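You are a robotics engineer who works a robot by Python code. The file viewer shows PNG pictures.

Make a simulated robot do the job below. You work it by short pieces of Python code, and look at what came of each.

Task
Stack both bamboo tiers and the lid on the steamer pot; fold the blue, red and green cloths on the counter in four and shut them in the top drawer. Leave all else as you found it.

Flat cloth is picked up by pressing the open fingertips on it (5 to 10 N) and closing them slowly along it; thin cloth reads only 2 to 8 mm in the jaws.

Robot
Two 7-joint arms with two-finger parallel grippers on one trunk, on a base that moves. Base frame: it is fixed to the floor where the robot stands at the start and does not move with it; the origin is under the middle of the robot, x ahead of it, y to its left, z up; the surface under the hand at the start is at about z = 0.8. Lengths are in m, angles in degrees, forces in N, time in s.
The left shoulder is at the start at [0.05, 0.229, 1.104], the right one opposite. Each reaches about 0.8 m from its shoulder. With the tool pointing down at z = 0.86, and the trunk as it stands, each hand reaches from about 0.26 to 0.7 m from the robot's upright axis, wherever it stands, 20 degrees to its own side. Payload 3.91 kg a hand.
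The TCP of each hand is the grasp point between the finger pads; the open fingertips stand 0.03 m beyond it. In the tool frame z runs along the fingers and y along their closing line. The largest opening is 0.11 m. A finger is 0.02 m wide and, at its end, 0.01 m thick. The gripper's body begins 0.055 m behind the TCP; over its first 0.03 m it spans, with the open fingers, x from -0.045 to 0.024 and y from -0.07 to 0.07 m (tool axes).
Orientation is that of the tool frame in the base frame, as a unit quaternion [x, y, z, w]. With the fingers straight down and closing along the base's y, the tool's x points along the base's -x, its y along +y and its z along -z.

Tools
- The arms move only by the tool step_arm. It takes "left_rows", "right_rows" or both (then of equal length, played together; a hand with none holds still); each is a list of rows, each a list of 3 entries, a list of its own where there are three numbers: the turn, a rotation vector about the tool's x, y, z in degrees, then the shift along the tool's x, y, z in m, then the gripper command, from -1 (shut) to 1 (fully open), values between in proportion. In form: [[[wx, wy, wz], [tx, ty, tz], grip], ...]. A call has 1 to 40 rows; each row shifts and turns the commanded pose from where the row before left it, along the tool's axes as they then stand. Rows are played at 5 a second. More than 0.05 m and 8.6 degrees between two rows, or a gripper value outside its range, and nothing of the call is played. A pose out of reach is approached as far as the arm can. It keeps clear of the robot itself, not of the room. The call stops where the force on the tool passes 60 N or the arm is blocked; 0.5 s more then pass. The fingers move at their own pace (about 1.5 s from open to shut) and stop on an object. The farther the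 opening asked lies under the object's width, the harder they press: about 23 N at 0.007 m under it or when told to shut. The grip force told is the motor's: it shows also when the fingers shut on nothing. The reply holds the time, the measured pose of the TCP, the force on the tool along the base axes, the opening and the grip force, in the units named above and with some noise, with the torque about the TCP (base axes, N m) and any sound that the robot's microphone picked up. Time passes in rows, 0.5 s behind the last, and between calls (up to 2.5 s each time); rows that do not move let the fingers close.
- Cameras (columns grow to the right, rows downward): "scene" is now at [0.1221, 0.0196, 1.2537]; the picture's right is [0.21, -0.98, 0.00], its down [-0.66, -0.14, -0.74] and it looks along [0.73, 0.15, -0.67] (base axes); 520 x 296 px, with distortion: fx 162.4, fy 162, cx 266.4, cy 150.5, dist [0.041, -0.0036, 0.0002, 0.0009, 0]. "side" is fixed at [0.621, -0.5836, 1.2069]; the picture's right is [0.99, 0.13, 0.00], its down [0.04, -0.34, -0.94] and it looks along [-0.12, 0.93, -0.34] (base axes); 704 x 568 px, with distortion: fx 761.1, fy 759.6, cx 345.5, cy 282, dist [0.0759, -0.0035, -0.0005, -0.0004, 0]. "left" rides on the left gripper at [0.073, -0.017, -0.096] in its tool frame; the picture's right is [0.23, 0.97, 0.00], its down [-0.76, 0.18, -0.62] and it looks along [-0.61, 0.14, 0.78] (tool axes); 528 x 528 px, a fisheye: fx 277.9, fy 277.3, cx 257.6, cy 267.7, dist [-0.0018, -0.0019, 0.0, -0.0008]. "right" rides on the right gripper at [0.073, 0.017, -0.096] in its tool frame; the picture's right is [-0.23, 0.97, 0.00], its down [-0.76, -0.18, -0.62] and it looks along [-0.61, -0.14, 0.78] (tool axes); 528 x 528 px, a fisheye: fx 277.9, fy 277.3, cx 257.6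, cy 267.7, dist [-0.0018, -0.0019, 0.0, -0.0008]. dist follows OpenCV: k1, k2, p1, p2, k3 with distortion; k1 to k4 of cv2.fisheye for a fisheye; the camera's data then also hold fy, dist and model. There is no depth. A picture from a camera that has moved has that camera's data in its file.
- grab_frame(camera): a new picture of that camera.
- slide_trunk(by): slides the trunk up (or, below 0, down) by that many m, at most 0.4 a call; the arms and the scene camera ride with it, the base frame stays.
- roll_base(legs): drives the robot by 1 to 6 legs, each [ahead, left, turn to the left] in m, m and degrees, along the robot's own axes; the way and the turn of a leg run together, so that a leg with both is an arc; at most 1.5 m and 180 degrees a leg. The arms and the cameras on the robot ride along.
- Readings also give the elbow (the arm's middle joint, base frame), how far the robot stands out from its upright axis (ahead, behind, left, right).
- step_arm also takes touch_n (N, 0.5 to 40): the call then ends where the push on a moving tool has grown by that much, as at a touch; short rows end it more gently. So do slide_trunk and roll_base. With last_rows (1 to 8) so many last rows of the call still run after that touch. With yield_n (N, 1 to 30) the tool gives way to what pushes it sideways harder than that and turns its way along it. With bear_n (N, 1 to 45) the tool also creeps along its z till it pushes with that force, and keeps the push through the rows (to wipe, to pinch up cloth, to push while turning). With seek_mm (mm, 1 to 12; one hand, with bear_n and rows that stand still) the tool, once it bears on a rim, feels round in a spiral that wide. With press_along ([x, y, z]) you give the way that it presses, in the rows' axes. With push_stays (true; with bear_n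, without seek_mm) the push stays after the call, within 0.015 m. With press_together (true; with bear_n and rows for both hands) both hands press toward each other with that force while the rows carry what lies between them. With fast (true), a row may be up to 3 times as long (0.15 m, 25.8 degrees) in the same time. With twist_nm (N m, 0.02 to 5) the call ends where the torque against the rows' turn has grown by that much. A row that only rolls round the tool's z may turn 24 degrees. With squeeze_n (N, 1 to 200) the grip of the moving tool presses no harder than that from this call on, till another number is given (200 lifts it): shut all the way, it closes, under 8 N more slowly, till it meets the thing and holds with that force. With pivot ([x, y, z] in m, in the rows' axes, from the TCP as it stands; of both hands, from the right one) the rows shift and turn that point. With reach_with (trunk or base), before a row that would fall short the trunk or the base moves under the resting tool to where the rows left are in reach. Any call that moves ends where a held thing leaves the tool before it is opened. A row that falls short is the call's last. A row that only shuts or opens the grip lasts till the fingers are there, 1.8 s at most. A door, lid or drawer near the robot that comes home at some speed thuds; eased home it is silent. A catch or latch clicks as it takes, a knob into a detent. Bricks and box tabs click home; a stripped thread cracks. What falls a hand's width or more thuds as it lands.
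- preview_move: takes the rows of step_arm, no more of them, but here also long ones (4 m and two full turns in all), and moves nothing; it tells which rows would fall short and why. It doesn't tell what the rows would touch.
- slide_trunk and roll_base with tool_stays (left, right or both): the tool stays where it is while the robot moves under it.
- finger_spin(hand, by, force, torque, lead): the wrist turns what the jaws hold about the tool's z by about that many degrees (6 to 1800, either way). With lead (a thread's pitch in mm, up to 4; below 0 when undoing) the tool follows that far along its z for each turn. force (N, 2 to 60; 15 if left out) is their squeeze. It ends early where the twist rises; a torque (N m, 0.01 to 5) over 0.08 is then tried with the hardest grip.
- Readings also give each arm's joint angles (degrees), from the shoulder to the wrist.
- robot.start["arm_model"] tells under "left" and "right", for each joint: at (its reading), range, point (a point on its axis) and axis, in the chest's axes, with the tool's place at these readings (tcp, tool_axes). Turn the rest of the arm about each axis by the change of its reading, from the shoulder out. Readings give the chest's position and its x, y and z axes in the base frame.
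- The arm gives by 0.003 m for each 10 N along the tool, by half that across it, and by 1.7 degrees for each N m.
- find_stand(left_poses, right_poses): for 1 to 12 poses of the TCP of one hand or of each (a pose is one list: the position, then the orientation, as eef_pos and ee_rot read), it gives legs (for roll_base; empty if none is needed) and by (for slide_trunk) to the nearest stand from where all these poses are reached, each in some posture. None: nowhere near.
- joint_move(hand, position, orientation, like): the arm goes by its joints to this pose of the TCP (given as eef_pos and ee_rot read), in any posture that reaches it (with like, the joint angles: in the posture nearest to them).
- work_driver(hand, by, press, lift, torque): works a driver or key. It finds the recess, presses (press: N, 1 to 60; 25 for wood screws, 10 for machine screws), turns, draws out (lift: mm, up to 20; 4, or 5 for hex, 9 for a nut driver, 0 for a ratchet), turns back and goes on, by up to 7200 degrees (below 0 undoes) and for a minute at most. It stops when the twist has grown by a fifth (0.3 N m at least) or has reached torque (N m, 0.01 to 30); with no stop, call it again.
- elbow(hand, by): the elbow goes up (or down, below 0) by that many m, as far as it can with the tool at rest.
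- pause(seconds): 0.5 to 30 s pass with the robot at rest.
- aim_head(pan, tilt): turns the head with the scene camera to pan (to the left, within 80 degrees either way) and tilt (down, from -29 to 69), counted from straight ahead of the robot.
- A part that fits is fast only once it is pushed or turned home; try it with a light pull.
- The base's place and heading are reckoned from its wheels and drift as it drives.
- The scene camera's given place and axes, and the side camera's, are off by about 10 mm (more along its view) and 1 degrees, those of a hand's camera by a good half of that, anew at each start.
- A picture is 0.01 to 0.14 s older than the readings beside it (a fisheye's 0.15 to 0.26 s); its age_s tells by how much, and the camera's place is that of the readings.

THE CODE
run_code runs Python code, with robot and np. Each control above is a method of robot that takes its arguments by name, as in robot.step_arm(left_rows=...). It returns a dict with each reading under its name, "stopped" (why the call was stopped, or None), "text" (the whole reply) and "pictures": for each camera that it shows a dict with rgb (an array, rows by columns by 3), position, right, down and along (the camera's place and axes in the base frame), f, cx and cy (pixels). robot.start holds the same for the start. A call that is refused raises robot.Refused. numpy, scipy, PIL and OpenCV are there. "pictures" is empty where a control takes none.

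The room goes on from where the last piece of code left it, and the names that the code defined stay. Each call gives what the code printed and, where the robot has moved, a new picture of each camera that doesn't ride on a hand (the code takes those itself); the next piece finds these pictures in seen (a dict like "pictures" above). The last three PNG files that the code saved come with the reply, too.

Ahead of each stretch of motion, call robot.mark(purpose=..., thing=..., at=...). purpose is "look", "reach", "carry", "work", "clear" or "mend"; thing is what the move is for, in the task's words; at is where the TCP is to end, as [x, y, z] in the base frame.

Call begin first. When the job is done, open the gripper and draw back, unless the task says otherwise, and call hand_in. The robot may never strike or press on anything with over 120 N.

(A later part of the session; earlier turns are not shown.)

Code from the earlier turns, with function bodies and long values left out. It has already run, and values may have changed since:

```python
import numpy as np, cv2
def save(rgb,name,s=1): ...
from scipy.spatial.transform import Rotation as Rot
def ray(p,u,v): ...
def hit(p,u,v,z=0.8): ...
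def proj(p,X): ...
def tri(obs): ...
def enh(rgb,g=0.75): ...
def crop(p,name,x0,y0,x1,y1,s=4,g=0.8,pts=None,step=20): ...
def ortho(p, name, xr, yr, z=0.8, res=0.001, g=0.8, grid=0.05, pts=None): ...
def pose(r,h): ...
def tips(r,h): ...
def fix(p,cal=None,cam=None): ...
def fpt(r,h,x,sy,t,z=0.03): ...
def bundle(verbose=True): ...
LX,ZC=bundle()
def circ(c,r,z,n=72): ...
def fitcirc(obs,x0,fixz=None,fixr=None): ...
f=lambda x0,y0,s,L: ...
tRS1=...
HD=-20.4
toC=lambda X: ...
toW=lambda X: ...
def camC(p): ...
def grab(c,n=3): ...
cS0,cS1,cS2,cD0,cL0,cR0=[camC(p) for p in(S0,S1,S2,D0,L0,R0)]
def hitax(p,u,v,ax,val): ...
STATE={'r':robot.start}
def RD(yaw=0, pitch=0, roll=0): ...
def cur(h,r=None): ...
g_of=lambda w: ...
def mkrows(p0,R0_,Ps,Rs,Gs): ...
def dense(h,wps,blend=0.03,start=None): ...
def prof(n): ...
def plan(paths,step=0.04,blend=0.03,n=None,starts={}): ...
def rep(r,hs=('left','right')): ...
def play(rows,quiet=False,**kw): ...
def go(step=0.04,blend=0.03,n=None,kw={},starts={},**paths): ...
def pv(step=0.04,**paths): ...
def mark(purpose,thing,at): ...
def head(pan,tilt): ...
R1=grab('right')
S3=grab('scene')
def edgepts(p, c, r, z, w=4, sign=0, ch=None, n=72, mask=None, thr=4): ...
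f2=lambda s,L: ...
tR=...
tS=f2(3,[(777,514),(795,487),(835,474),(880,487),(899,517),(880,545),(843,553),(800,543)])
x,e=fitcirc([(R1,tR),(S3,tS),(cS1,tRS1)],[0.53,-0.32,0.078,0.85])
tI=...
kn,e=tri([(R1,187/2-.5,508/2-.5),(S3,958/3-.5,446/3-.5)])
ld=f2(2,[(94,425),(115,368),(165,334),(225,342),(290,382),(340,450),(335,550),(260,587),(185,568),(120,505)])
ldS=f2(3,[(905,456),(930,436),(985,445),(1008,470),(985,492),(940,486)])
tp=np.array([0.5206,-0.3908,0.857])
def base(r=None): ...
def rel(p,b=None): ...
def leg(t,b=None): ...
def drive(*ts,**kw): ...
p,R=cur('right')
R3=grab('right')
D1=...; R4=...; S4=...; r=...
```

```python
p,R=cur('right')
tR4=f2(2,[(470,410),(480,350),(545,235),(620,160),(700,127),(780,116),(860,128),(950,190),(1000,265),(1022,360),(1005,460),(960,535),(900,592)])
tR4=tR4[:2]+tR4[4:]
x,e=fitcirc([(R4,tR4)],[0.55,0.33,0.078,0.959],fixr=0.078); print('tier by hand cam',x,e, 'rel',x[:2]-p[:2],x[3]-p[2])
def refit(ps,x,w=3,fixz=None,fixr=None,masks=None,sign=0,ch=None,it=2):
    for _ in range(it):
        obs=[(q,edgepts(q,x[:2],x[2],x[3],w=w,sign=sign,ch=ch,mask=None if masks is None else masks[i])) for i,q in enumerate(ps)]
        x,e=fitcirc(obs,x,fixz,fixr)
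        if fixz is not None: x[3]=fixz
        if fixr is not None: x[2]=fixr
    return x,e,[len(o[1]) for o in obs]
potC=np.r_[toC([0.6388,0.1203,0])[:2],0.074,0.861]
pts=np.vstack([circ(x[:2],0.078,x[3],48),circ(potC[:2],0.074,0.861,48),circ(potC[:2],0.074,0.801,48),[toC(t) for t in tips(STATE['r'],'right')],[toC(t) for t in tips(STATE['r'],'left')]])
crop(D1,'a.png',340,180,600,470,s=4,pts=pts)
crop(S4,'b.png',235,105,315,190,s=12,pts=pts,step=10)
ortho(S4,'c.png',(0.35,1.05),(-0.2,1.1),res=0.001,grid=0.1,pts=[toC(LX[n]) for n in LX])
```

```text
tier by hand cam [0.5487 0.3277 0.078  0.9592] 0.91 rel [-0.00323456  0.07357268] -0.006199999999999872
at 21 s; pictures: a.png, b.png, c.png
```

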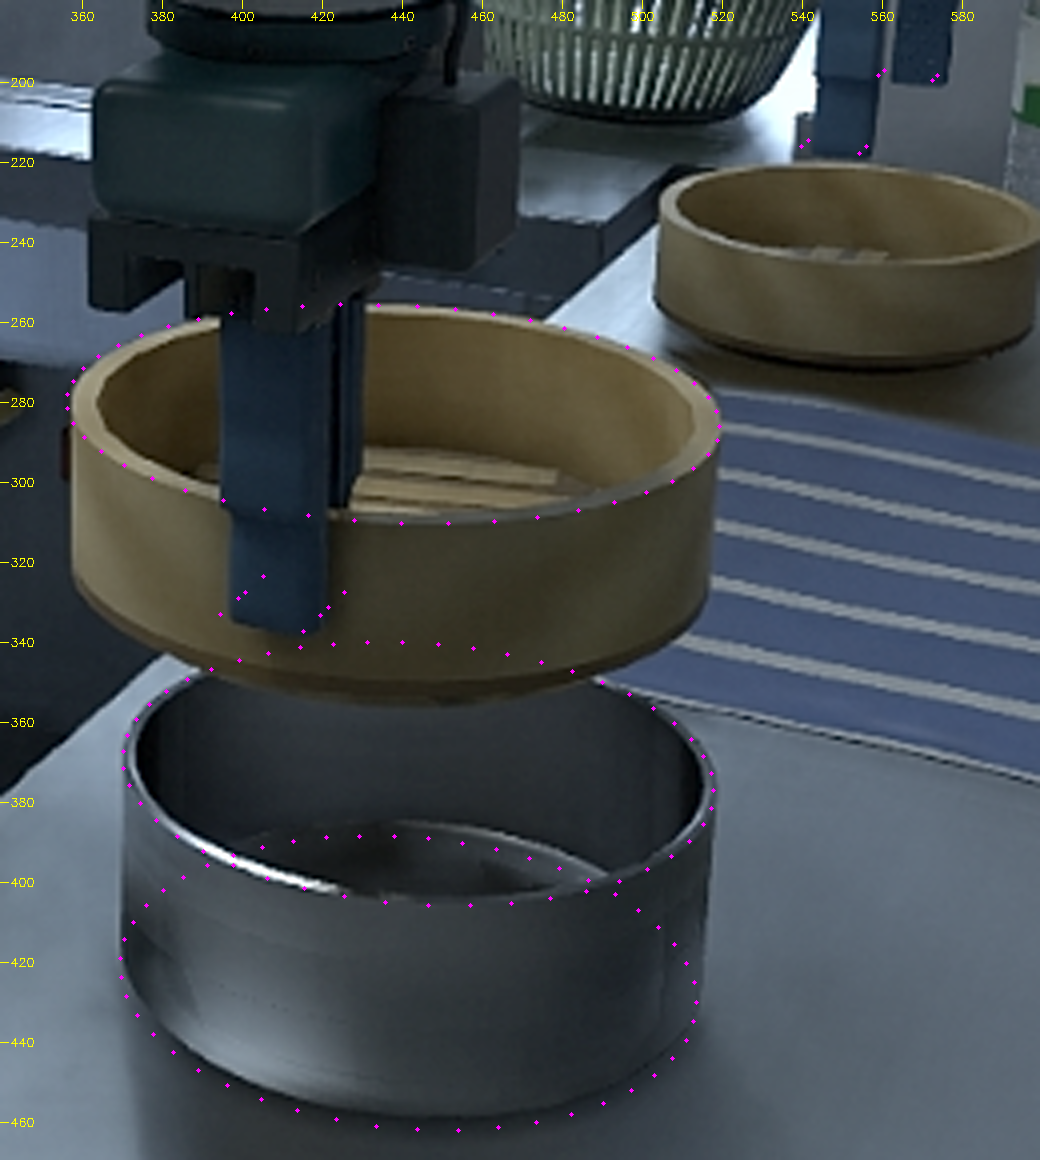

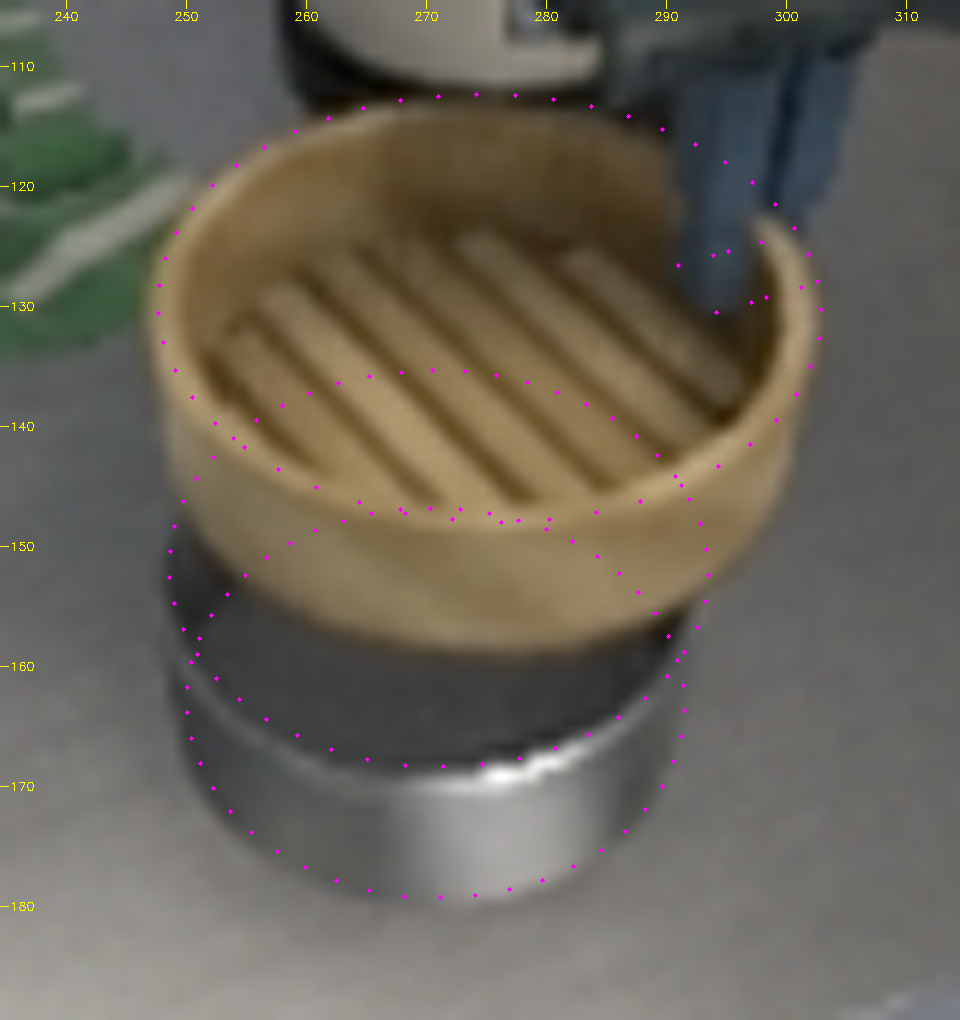

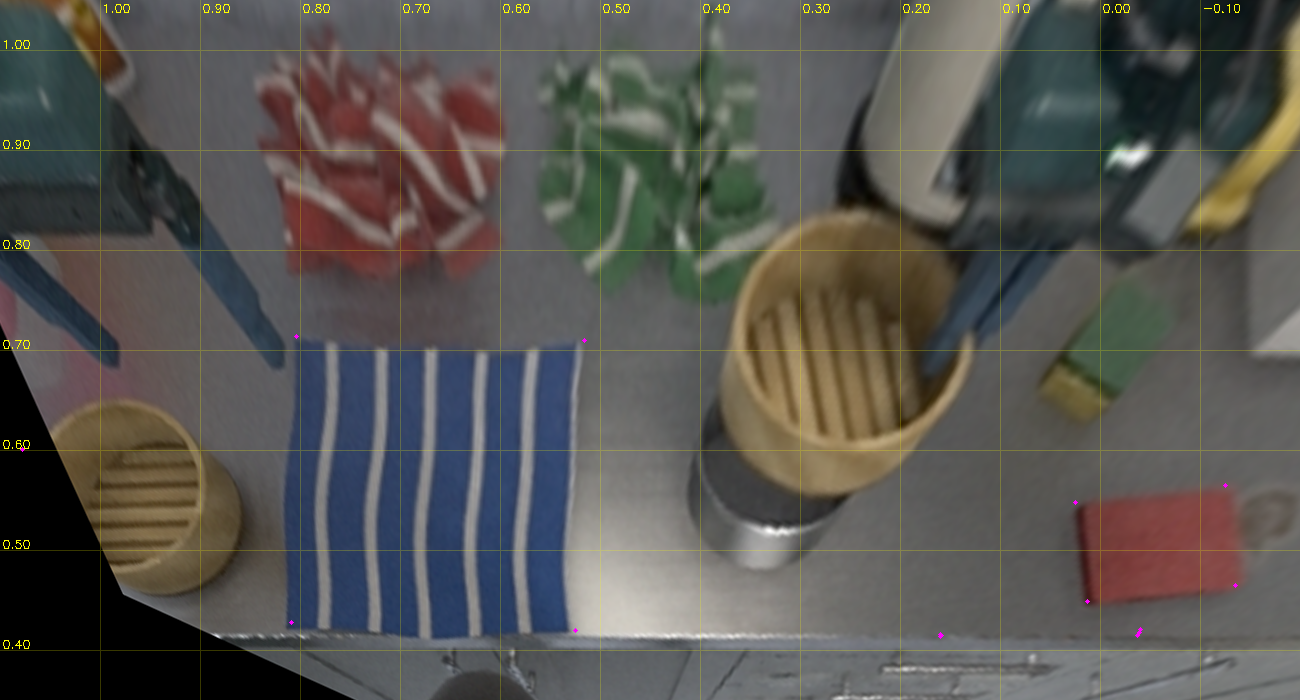

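```python
p,R=cur('right')
tgt=np.r_[p[:2]+[0.0072,0.008],0.923]
mark('carry','bamboo tier (right)',tgt)
tl=np.array([0.532,0.926]); a=np.radians(135); gl=np.r_[tl+0.0745*np.array([np.cos(a),np.sin(a)]),0.94]
r=go(right=[(tgt,RD(0),-1)],left=[(gl,RD(45),g_of(0.04))])
D2=grab('side'); S5=grab('scene'); L1=grab('left')
p,R=cur('right')
pts=np.vstack([circ(p[:2]+[-0.003,0.0736],0.078,p[2]-0.0062,48),circ(potC[:2],0.074,0.861,48)])
crop(D2,'a.png',350,270,540,470,s=5,pts=pts)
crop(S5,'b.png',235,115,315,190,s=12,pts=pts,step=10)
save(enh(L1['rgb']),'c.png',2)
```

```text
right p [0.5591 0.2621 0.9228] yaw -0.2 z [ 0.004  0.001 -1.   ] F [ 0.2 -0.3 -1.1] T [-0.03  0.03  0.01] gap 0.0044 gf 23.0 elb [0.35 0.05 1.08] q [82.1, 54.2, -78.7, 104.3, -93.5, 95.7, -130.6]
left p [0.4785 0.9797 0.9401] yaw 45.2 z [ 0.002  0.001 -1.   ] F [0.2 0.1 0.3] T [0.   0.02 0.01] gap 0.04 gf 0.1 elb [0.19 1.06 1.11] q [85.1, 88.0, -80.7, 106.4, 91.0, -94.2, 64.0]
t 23.3 stopped None base [0.105 0.521] -0.4 chest z 1.1068
  >> left joints allow a turn about the tool's z of: [230.0, -100.0] | right joints allow a turn about the tool's z of: [300.0, -40.0]
at 23 s; pictures: scene, side, a.png, b.png, c.png
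```

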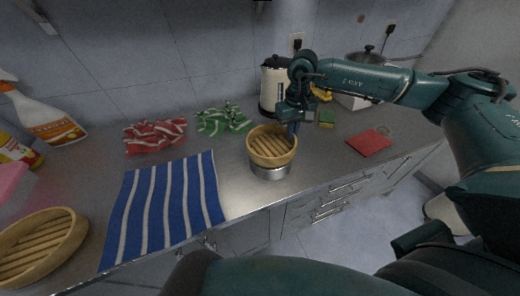

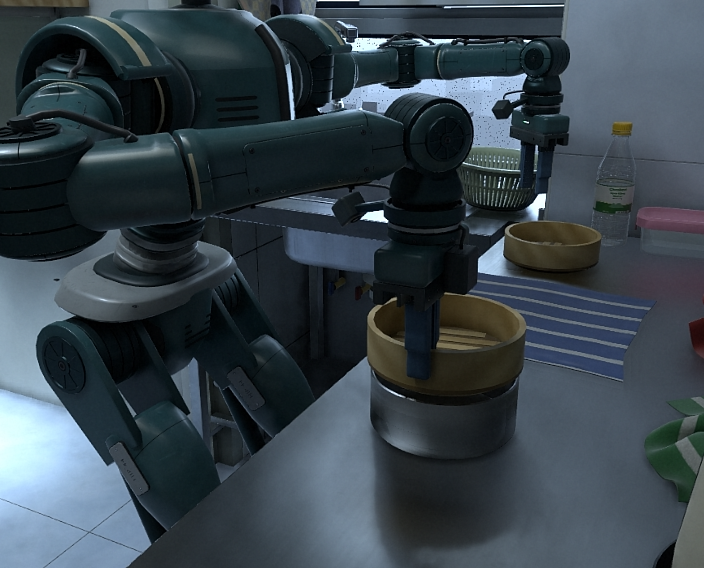

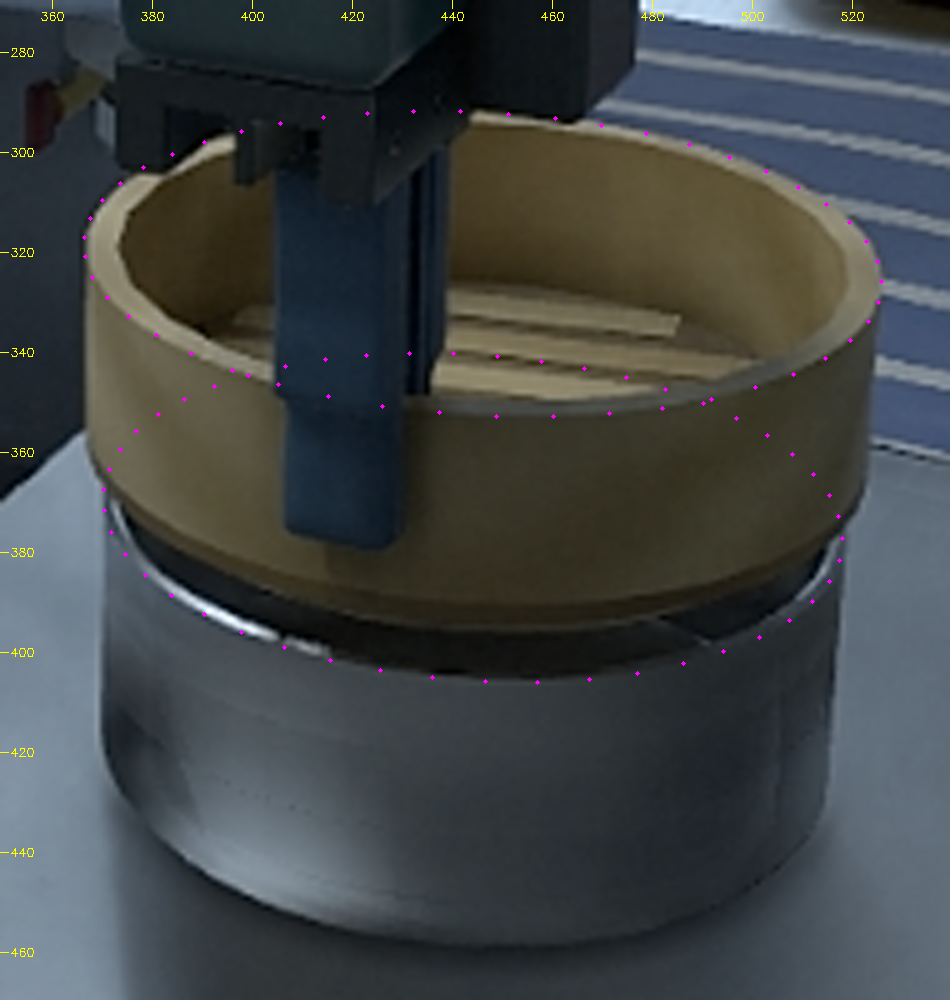

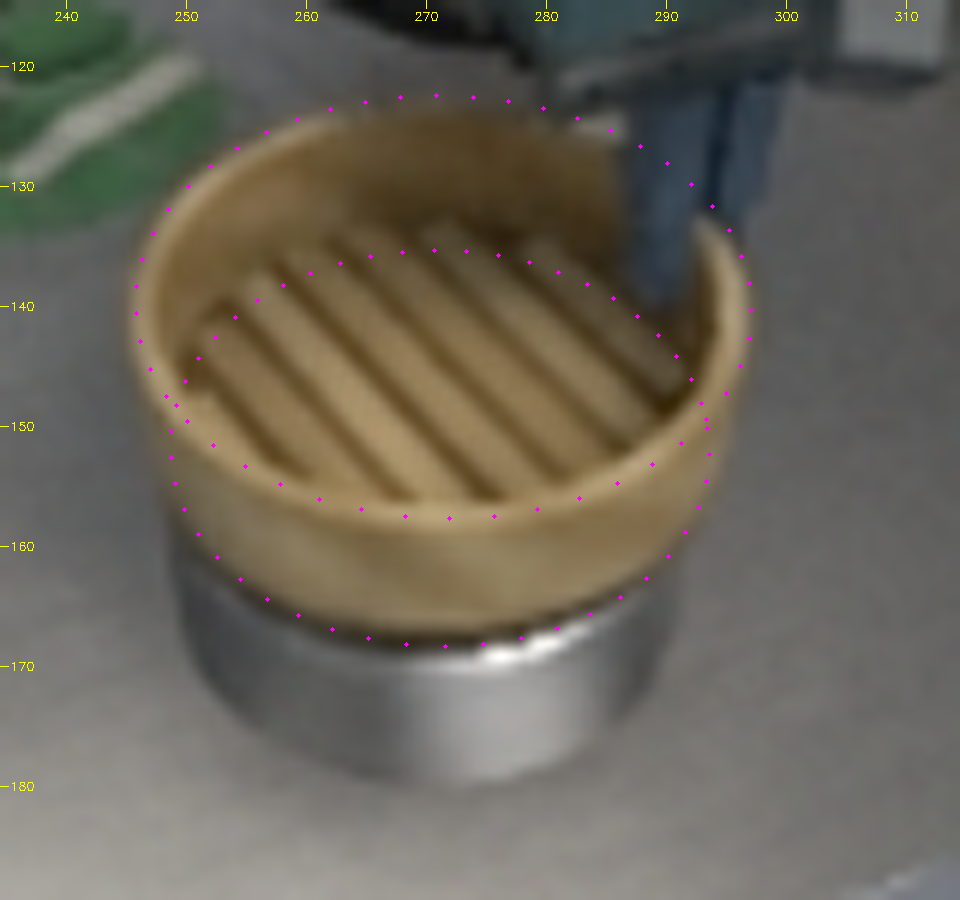

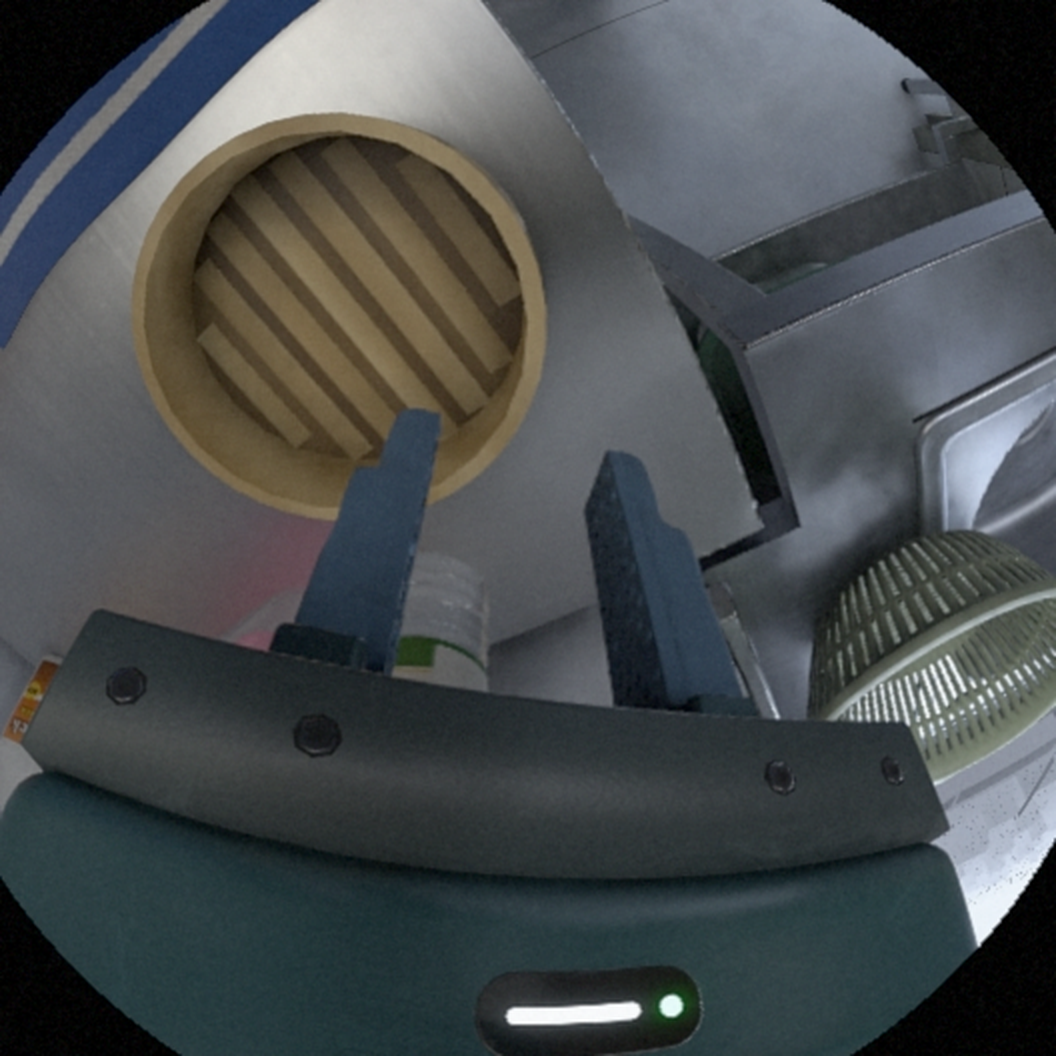

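```python
p,R=cur('right')
mark('carry','bamboo tier (right)',[p[0],p[1],0.91])
r=go(right=[([p[0],p[1],0.904],RD(0),-1)],step=0.0025,kw=dict(touch_n=3))
D3=grab('side'); crop(D3,'a.png',350,270,540,470,s=5)
tL=f2(2,[(134,305),(150,228),(200,160),(270,122),(340,112),(420,130),(490,178),(530,240),(546,320),(530,405),(490,465),(445,497),(325,520),(250,498),(190,447),(150,380)])
xl,e=fitcirc([(L1,tL)],[0.53,0.926,0.078,0.851],fixr=0.078); print(xl,e)
print(fitcirc([(L1,tL)],[0.53,0.926,0.078,0.851],fixz=0.851))
```

```text
right p [0.5591 0.263  0.909 ] yaw 0.3 z [-0.002 -0.    -1.   ] F [ 0.  -0.1  0.5] T [-0.02 -0.02  0.01] gap 0.0044 gf 23.4 elb [0.35 0.05 1.08] q [80.6, 54.0, -79.3, 104.0, -94.5, 94.3, -131.3]
t 25.7 stopped stopped in row 10 (right hand): the force on the tool changed by as much as was asked; the commanded pose now lies on the row's line, as far along as the tool got base [0.105 0.521] -0.4 chest z 1.1067
  >> right joints allow a turn about the tool's z of: [300.0, -40.0] | stopped in row 10 (right hand): the force on the tool changed by as much as was asked; the commanded pose now lies on the row's line, as far along as the tool got
[0.5279 0.931  0.078  0.8493] 0.62
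(array([0.527 , 0.9309, 0.0772, 0.851 ]), np.float64(0.62))
at 26 s; pictures: scene, side, a.png
```

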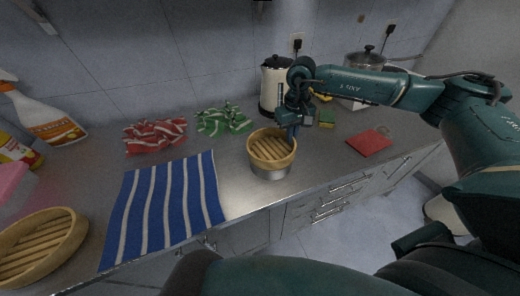

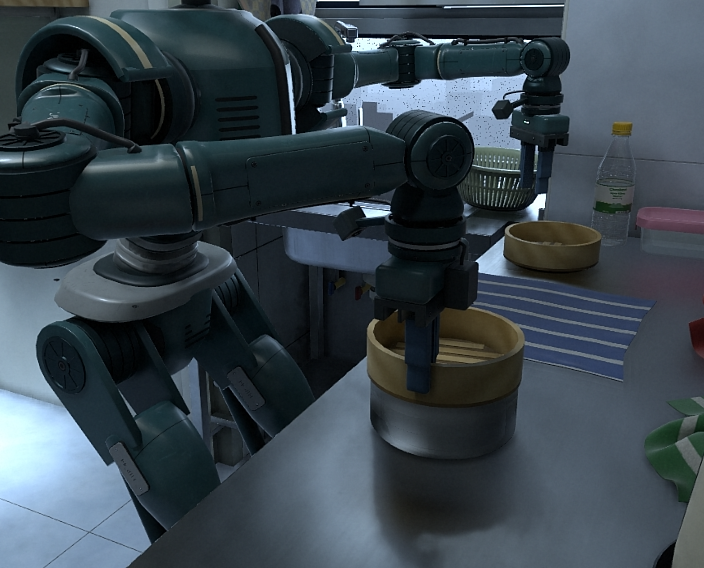

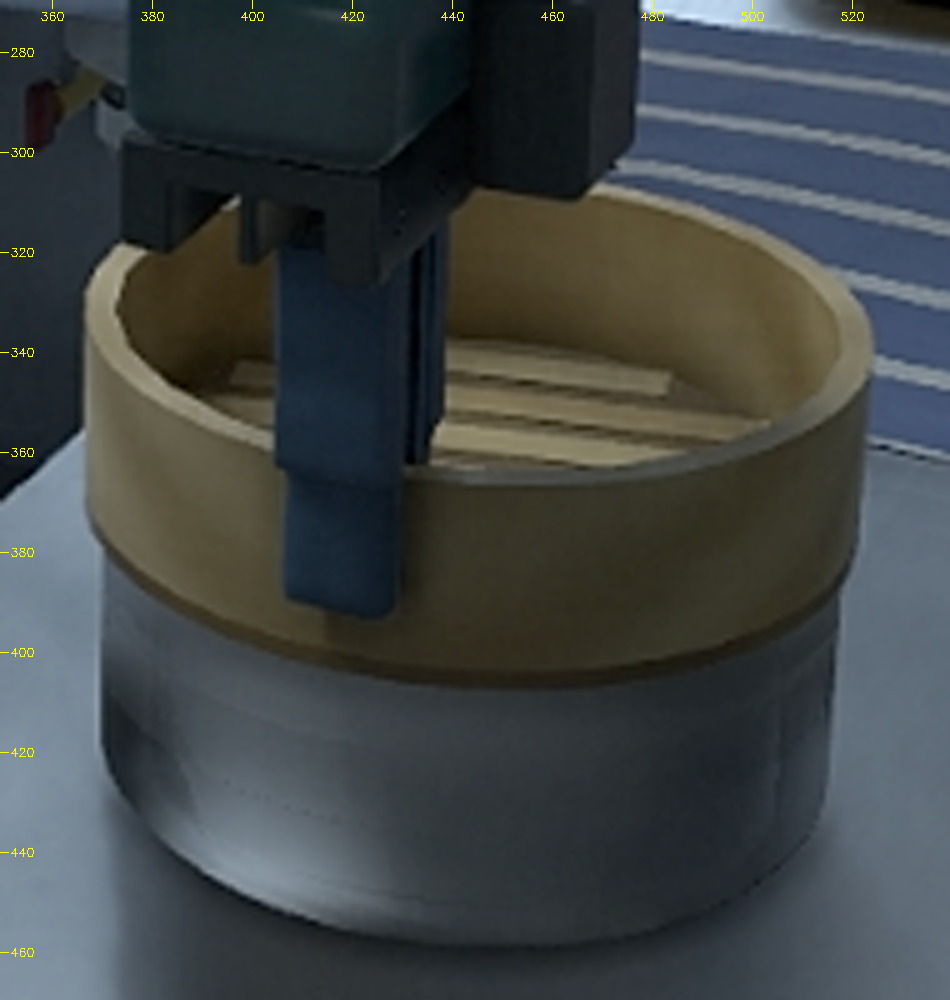

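```python
p,R=cur('right')
mark('clear','bamboo tier (right)',[0.55,0.14,0.98])
play({'right':[[[0,0,0],[0,0,0],g_of(0.036)]]},quiet=True)
r=go(right=[(p+[0,0,0.065],None,None),([0.55,0.14,0.98],RD(0),g_of(0.05))],blend=0.02)
tl=np.array([0.5275,0.931]); gl=np.r_[tl+0.0745*np.array([np.cos(a),np.sin(a)]),0.857]
mark('reach','bamboo tier (left)',gl)
r=go(left=[(gl+[0,0,0.04],RD(45),g_of(0.04)),(gl,None,g_of(0.036))],step=0.025,blend=0.015)
if not r['stopped'] and abs(r['left_ft_force'][2])<3:
    r=play({'left':[[[0,0,0],[0,0,0],-1]]})
    L2=grab('left'); save(enh(L2['rgb']),'a.png',2)
D4=grab('side'); crop(D4,'b.png',350,270,540,470,s=5)
```

```text
right p [0.5502 0.1394 0.9798] yaw 0.0 z [-0.003  0.004 -1.   ] F [ 0.4  0.  -0.1] T [-0.01  0.05  0.  ] gap 0.05 gf 0.1 elb [0.29 0.01 1.1 ] q [85.8, 67.6, -73.2, 98.1, -89.5, 103.0, -149.9]
t 28.4 stopped None base [0.105 0.521] -0.4 chest z 1.1068
  >> right joints allow a turn about the tool's z of: [320.0, -20.0]
left p [0.4747 0.9836 0.8568] yaw 45.1 z [-0.001  0.002 -1.   ] F [-0.2 -0.1  0. ] T [-0.   -0.02  0.01] gap 0.037 gf 0.1 elb [0.19 1.06 1.1 ] q [75.9, 87.9, -86.5, 105.6, 86.6, -80.0, 63.4]
t 29.9 stopped None base [0.105 0.521] -0.4 chest z 1.1068
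  >> left joints allow a turn about the tool's z of: [230.0, -100.0]
left p [0.4748 0.9835 0.8568] yaw 45.1 z [ 0.  0. -1.] F [-0.1 -0.1  0.1] T [-0.03 -0.05  0.  ] gap 0.0063 gf 22.8 elb [0.19 1.06 1.1 ] q [75.9, 88.0, -86.5, 105.6, 86.6, -79.9, 63.4]
t 30.6 stopped None base [0.105 0.521] -0.4 chest z 1.1068
  >> left_mean force: [-0.01, -0.01, -0.01] | right_mean force: [0.25, -0.1, -0.01] | left joints allow a turn about the tool's z of: [230.0, -100.0]
at 31 s; pictures: scene, side, a.png, b.png
```

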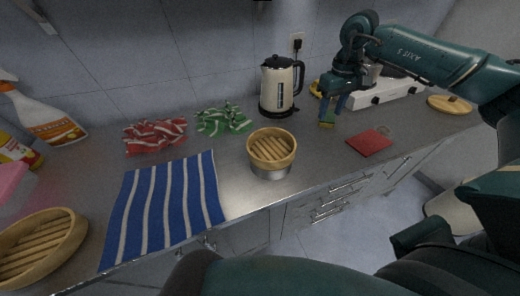

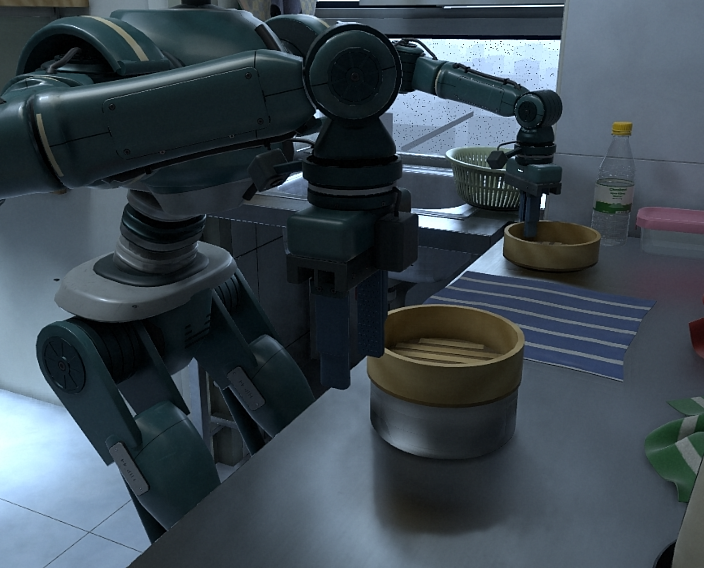

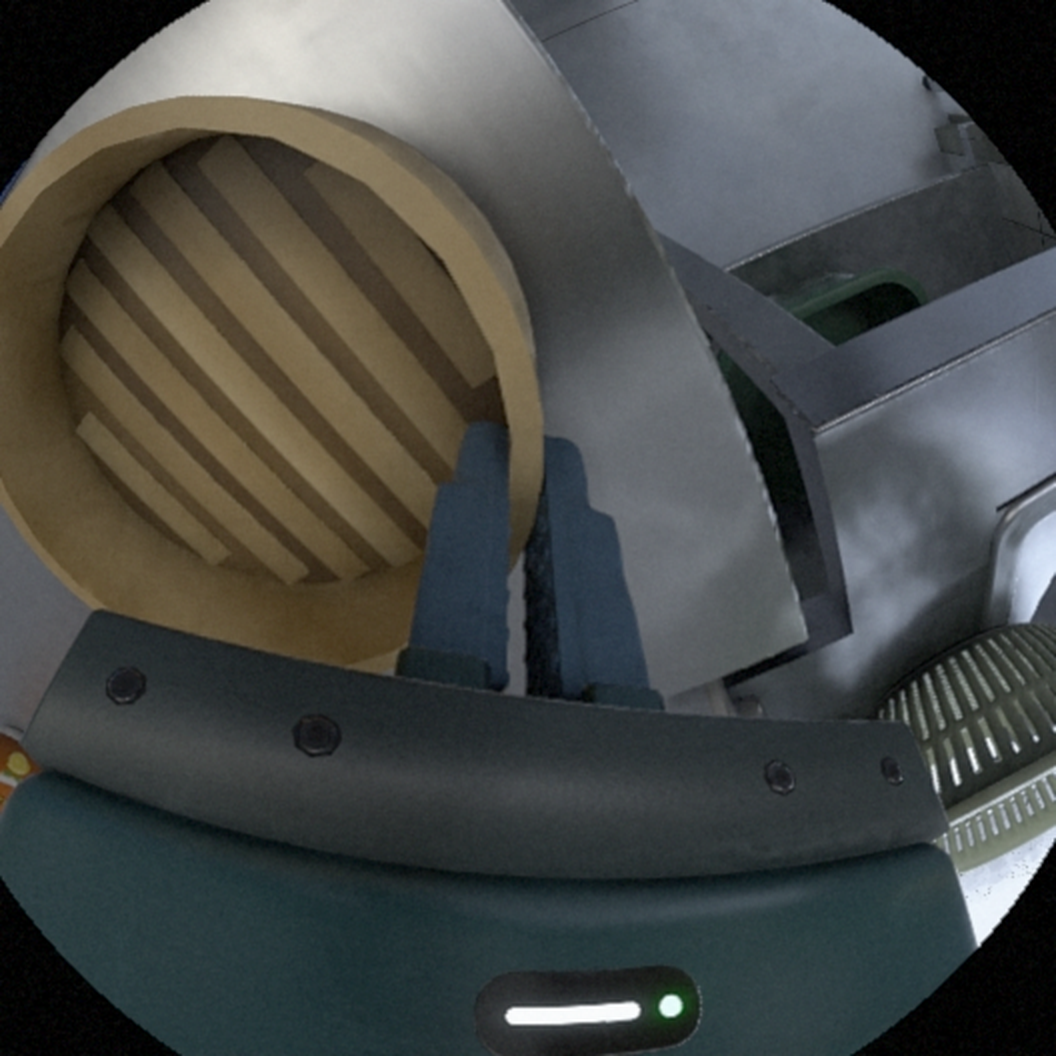

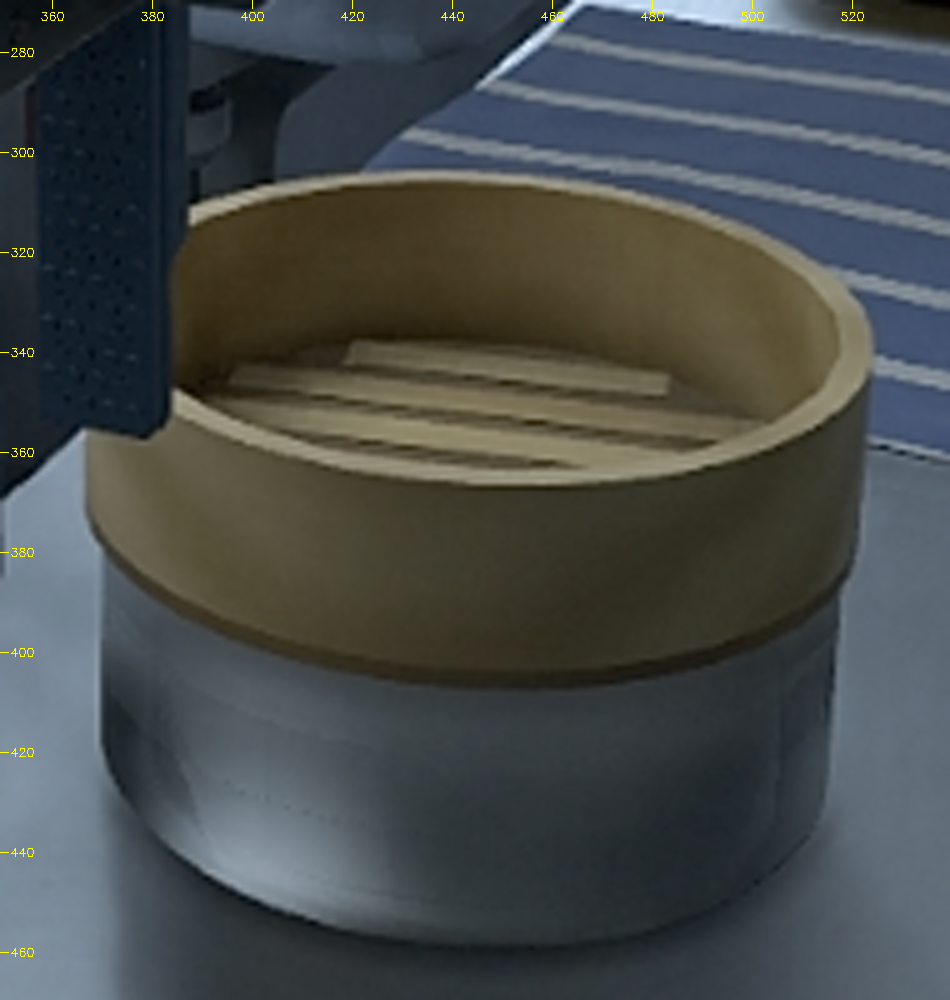

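```python
p,R=cur('left')
tL2=f2(2,[(40,172),(110,117),(210,96),(300,109),(380,148),(450,210),(500,280),(530,350),(542,440),(30,548),(85,604)])
x,e=fitcirc([(L2,tL2)],[0.528,0.93,0.078,0.851],fixr=0.078); print(x,e)
off=x[:2]-p[:2]; print('off',off,np.linalg.norm(off))
t1=f(350,270,5,[(230,198),(330,177),(430,171),(560,178),(700,207),(820,264),(874,340),(830,410),(700,467),(520,486),(380,477),(260,446)])
x1,e=fitcirc([(D4,t1)],[0.556,0.335,0.078,0.903],fixz=0.903); print('tier1 side',x1,e)
tgt=np.r_[np.array([0.5555,0.3365])-off,0.974]
mark('carry','bamboo tier (left)',tgt)
wp=[(p+[0,0,0.08],None,-1),([0.485,0.80,0.99],None,-1),(tgt+[0,0.06,0.014],None,-1),(tgt,None,-1)]
rr=pv(left=wp)
if 'every row' in rr['text']:
    r=go(left=wp,step=0.04,blend=0.035)
    D5=grab('side'); S6=grab('scene'); L3=grab('left')
    p,R=cur('left')
    pts=np.vstack([circ(p[:2]+off,0.078,p[2]-0.006,48),circ(x1[:2],0.078,0.903,48)])
    crop(D5,'a.png',350,220,540,420,s=5,pts=pts)
    crop(S6,'b.png',235,100,315,190,s=11,pts=pts,step=10)
```

```text
[0.5281 0.9326 0.078  0.8502] 0.83
off [ 0.05333429 -0.05087143] 0.07370514515911315
tier1 side [0.5561 0.3355 0.0775 0.903 ] 0.41
20 rows: every row is in reach
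left p [0.5    0.3872 0.9731] yaw 45.0 z [-0.005  0.004 -1.   ] F [ 0.2 -0.2 -1.3] T [0.08 0.06 0.01] gap 0.0059 gf 23.1 elb [0.46 0.68 1.13] q [94.4, -8.3, -84.4, 76.7, 93.3, -96.2, 130.7]
t 35.1 stopped None base [0.105 0.521] -0.4 chest z 1.1068
  >> left joints allow a turn about the tool's z of: [300.0, -40.0]
at 35 s; pictures: scene, side, a.png, b.png
```

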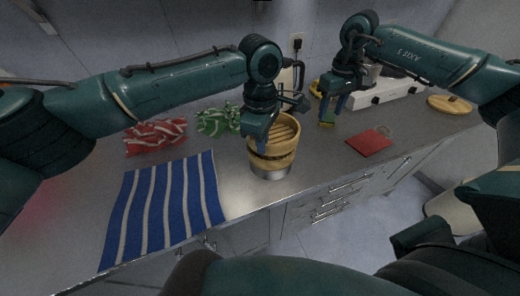

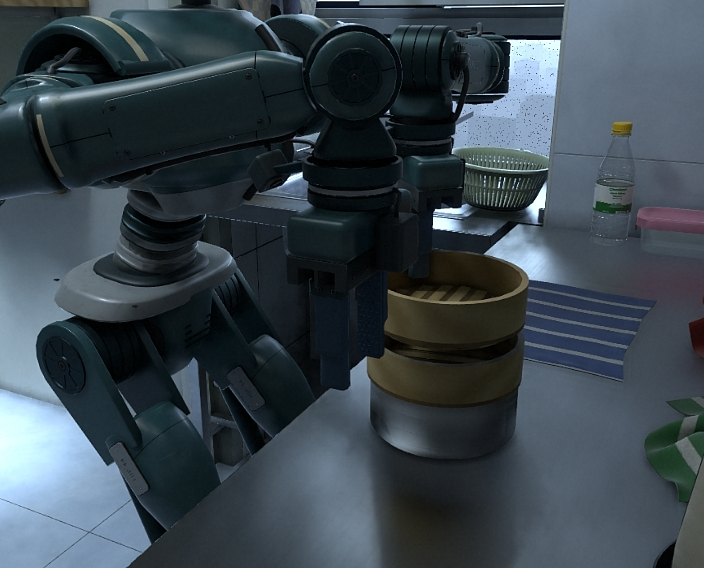

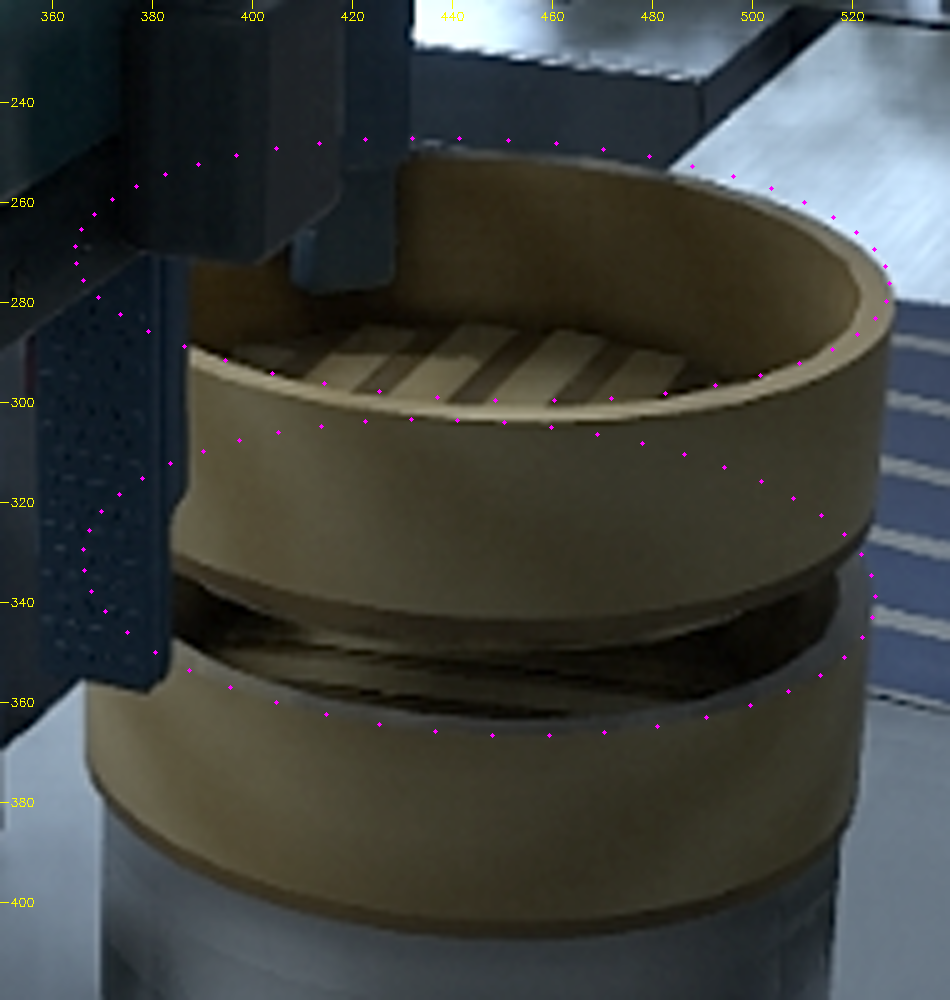

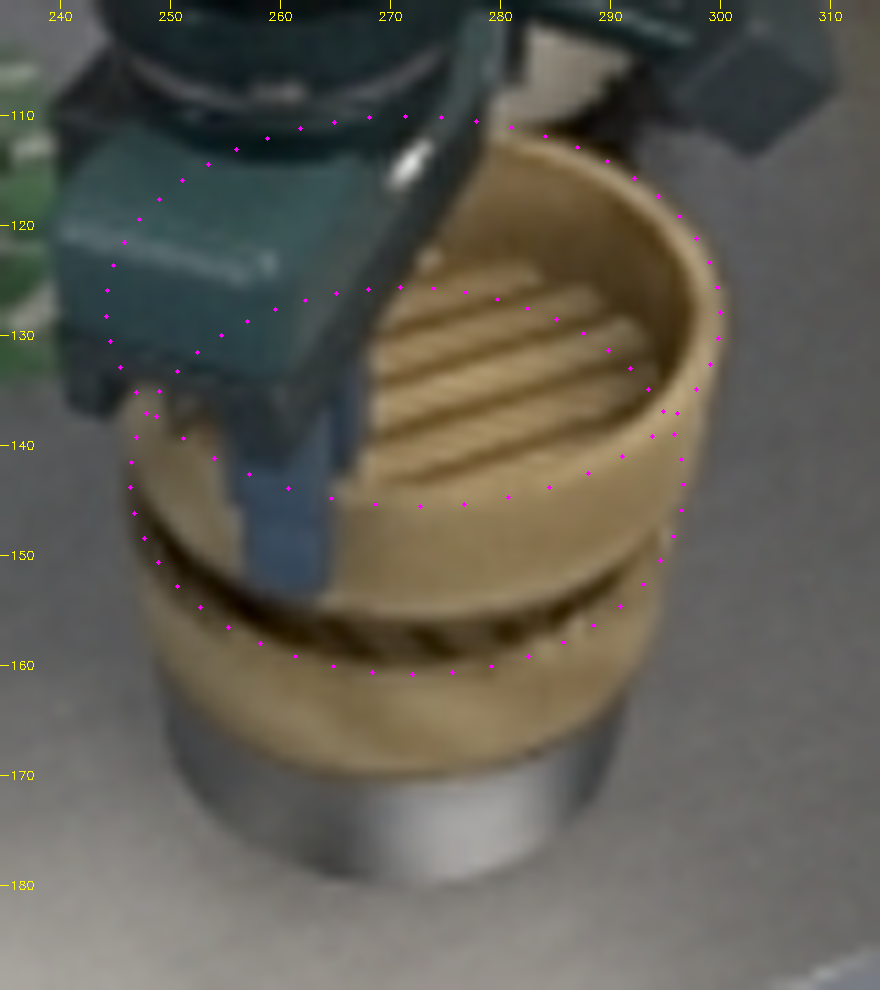

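```python
t2D=f(350,220,5,[(430,147),(560,152),(700,176),(820,222),(893,295),(850,348),(720,402),(540,421),(380,409),(250,376)])
t2S=f(235,100,11,[(560,133),(640,172),(700,232),(727,310),(700,390),(630,455),(520,503),(420,513)])
t1S=f(235,115,12,[])
print('t2',fitcirc([(D5,t2D),(S6,t2S)],[0.555,0.335,0.0775,0.965],fixr=0.0775))
print('t2 side only',fitcirc([(D5,t2D)],[0.555,0.335,0.0775,0.965],fixr=0.0775))
print('t1 side only',fitcirc([(D4,t1)],[0.555,0.335,0.0775,0.903],fixr=0.0775))
S5b=camC(fix(dict(seen['scene']),cam='scene'))
yel=lambda im: im[...,0]+0.5*im[...,1]-1.5*im[...,2]
# silhouettes in the head picture: right-hand outline of both tiers
for nm,z,rows in(('t2',0.966,[126,129,132]),('t2 low',0.93,[140,143]),('t1',0.903,[148,150]),('t1',0.87,[154,157])):
    A=proj(S6,circ([0.5561,0.3355],0.0775,z,360)); i=A[:,0].argmax(); j=A[:,0].argmin(); print(nm,z,np.round(A[i],1),np.round(A[j],1))
G=yel(S6['rgb'].astype(float))
for row in range(124,164,3):
    v=G[row,285:306]; k=np.argmin(np.diff(v)); d=-np.diff(v); w=d[max(k-1,0):k+2]; 
    v2=G[row,240:256]; d2=np.diff(v2); k2=np.argmax(d2); w2=d2[max(k2-1,0):k2+2]
    A=np.vstack([proj(S6,circ([0.5561,0.3355],0.0775,z,720)) for z in np.r_[np.linspace(0.926,0.966,30),np.linspace(0.864,0.903,30)]]); m=np.abs(A[:,1]-row)<0.2
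    print(row,'right %.2f'%(285.5+k+(w@np.arange(len(w))/w.sum()-1)-A[m,0].max()),'left %.2f'%(240.5+k2+(w2@np.arange(len(w2))/w2.sum()-1)-A[m,0].min()))
```

```text
t2 (array([0.5548, 0.3333, 0.0775, 0.9657]), np.float64(0.54))
t2 side only (array([0.557 , 0.3249, 0.0775, 0.9688]), np.float64(0.6))
t1 side only (array([0.5561, 0.3357, 0.0775, 0.9029]), np.float64(0.41))
t2 0.966 [299.5 127.6] [244.4 127.3]
t2 low 0.93 [297.7 137.1] [245.6 136.4]
t1 0.903 [296.5 143.6] [246.5 142.9]
t1 0.87 [295.2 150.5] [247.5 150.1]
124 right 0.54 left 4.72
127 right 0.89 left 8.98
130 right 1.16 left 2.88
133 right 0.83 left 0.22
136 right 0.39 left 0.16
139 right 0.82 left -0.10
142 right 0.63 left -0.13
145 right 0.05 left -0.99
148 right -0.26 left -0.60
151 right -0.64 left -0.99
154 right -0.34 left -0.52
157 right -0.33 left -1.36
160 right 0.25 left -0.50
163 right 0.99 left -2.07
at 35 s; pictures: none, as the robot has not moved
```

```python
p,R=cur('left')
t=np.array([p[0]+0.0012,p[1]+0.0026,0.951])
mark('carry','bamboo tier (left)',t)
r=go(left=[(t+[0,0,0.014],RD(45),-1),(t-[0,0,0.005],RD(45),-1)],step=0.003,blend=0.002,kw=dict(touch_n=3))
D6=grab('side'); crop(D6,'a.png',350,240,540,440,s=5)
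```

```text
left p [0.5021 0.3899 0.9514] yaw 45.0 z [ 0.003 -0.005 -1.   ] F [ 0.2 -0.2  0.1] T [0.06 0.01 0.  ] gap 0.0059 gf 23.4 elb [0.46 0.69 1.12] q [92.0, -7.2, -85.9, 78.4, 91.0, -93.9, 131.0]
t 37.8 stopped stopped in row 11 (left hand): the force on the tool changed by as much as was asked; the commanded pose now lies on the row's line, as far along as the tool got base [0.105 0.521] -0.4 chest z 1.1069
  >> left joints allow a turn about the tool's z of: [300.0, -40.0] | stopped in row 11 (left hand): the force on the tool changed by as much as was asked; the commanded pose now lies on the row's line, as far along as the tool got
at 38 s; pictures: scene, side, a.png
```

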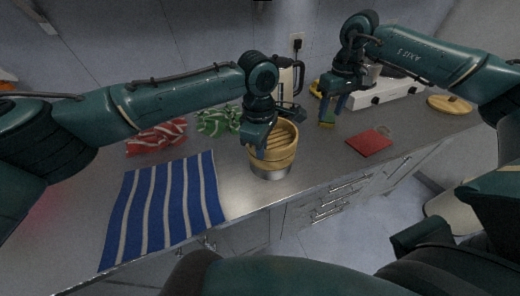

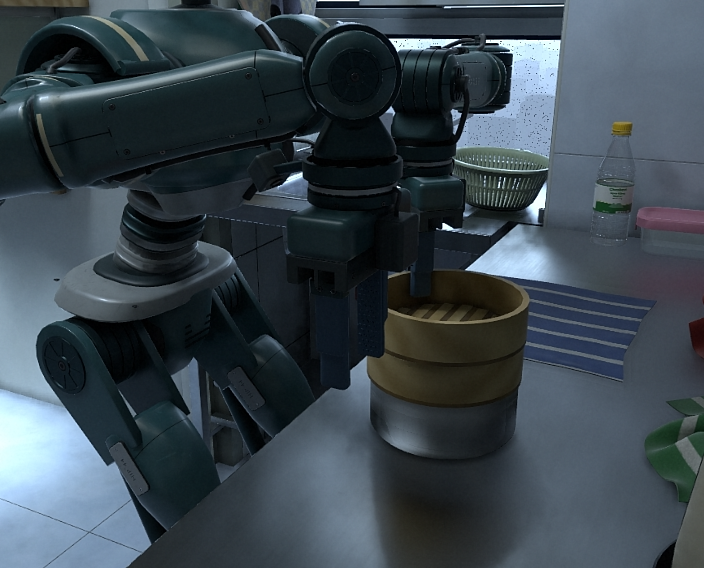

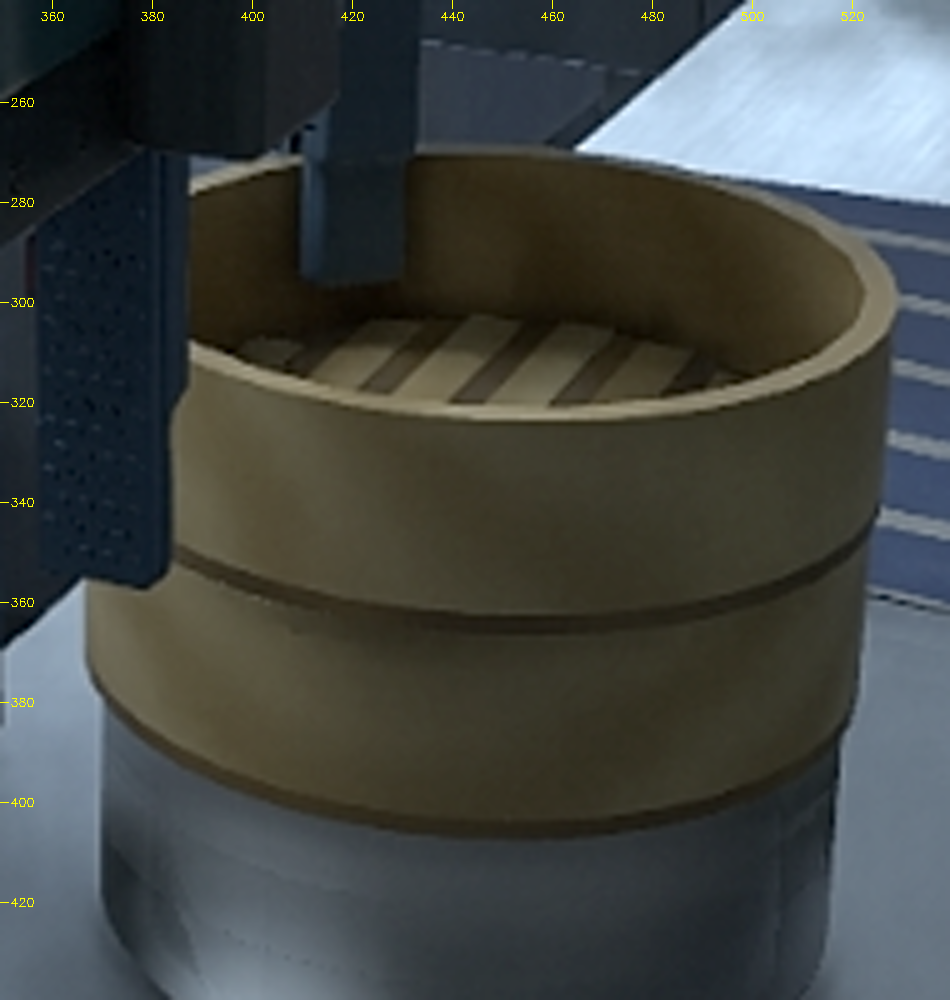

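```python
p,R=cur('left')
mark('clear','bamboo tier (left)',[0.47,0.72,1.06])
play({'left':[[[0,0,0],[0,0,0],g_of(0.036)]]},quiet=True)
r=go(left=[(p+[0,0,0.07],None,None),([0.47,0.72,1.06],RD(0),g_of(0.05))],blend=0.02)
D7=grab('side'); S7=grab('scene'); crop(D7,'a.png',350,240,540,470,s=4); crop(S7,'b.png',110,90,310,280,s=6,step=10)
for v in(0.33,0.38,0.43): print(v,hitax(D7,219,475,1,v))
for v in(0.6,0.65,0.7): print(v,hitax(D7,316,400,1,v))
print(r['stands out'])
```

```text
left p [0.4698 0.7195 1.0606] yaw -0.2 z [ 0.    -0.002 -1.   ] F [0.1 0.  0. ] T [-0.    0.01  0.  ] gap 0.0511 gf 0.0 elb [0.35 0.98 1.17] q [106.4, 53.1, -80.4, 118.6, 110.1, -104.6, 69.1]
t 42.0 stopped None base [0.105 0.521] -0.4 chest z 1.1073
  >> left joints allow a turn about the tool's z of: [240.0, -110.0]
0.33 [0.26996646 0.33       0.65247419]
0.38 [0.23107948 0.38       0.61050884]
0.43 [0.19219249 0.43       0.56854348]
0.6 [0.25880217 0.6        0.62387889]
0.65 [0.23057854 0.65       0.59253356]
0.7 [0.20235491 0.7        0.56118824]
[0.5, 0.3, 0.53, 0.57]
at 42 s; pictures: scene, side, a.png, b.png
```

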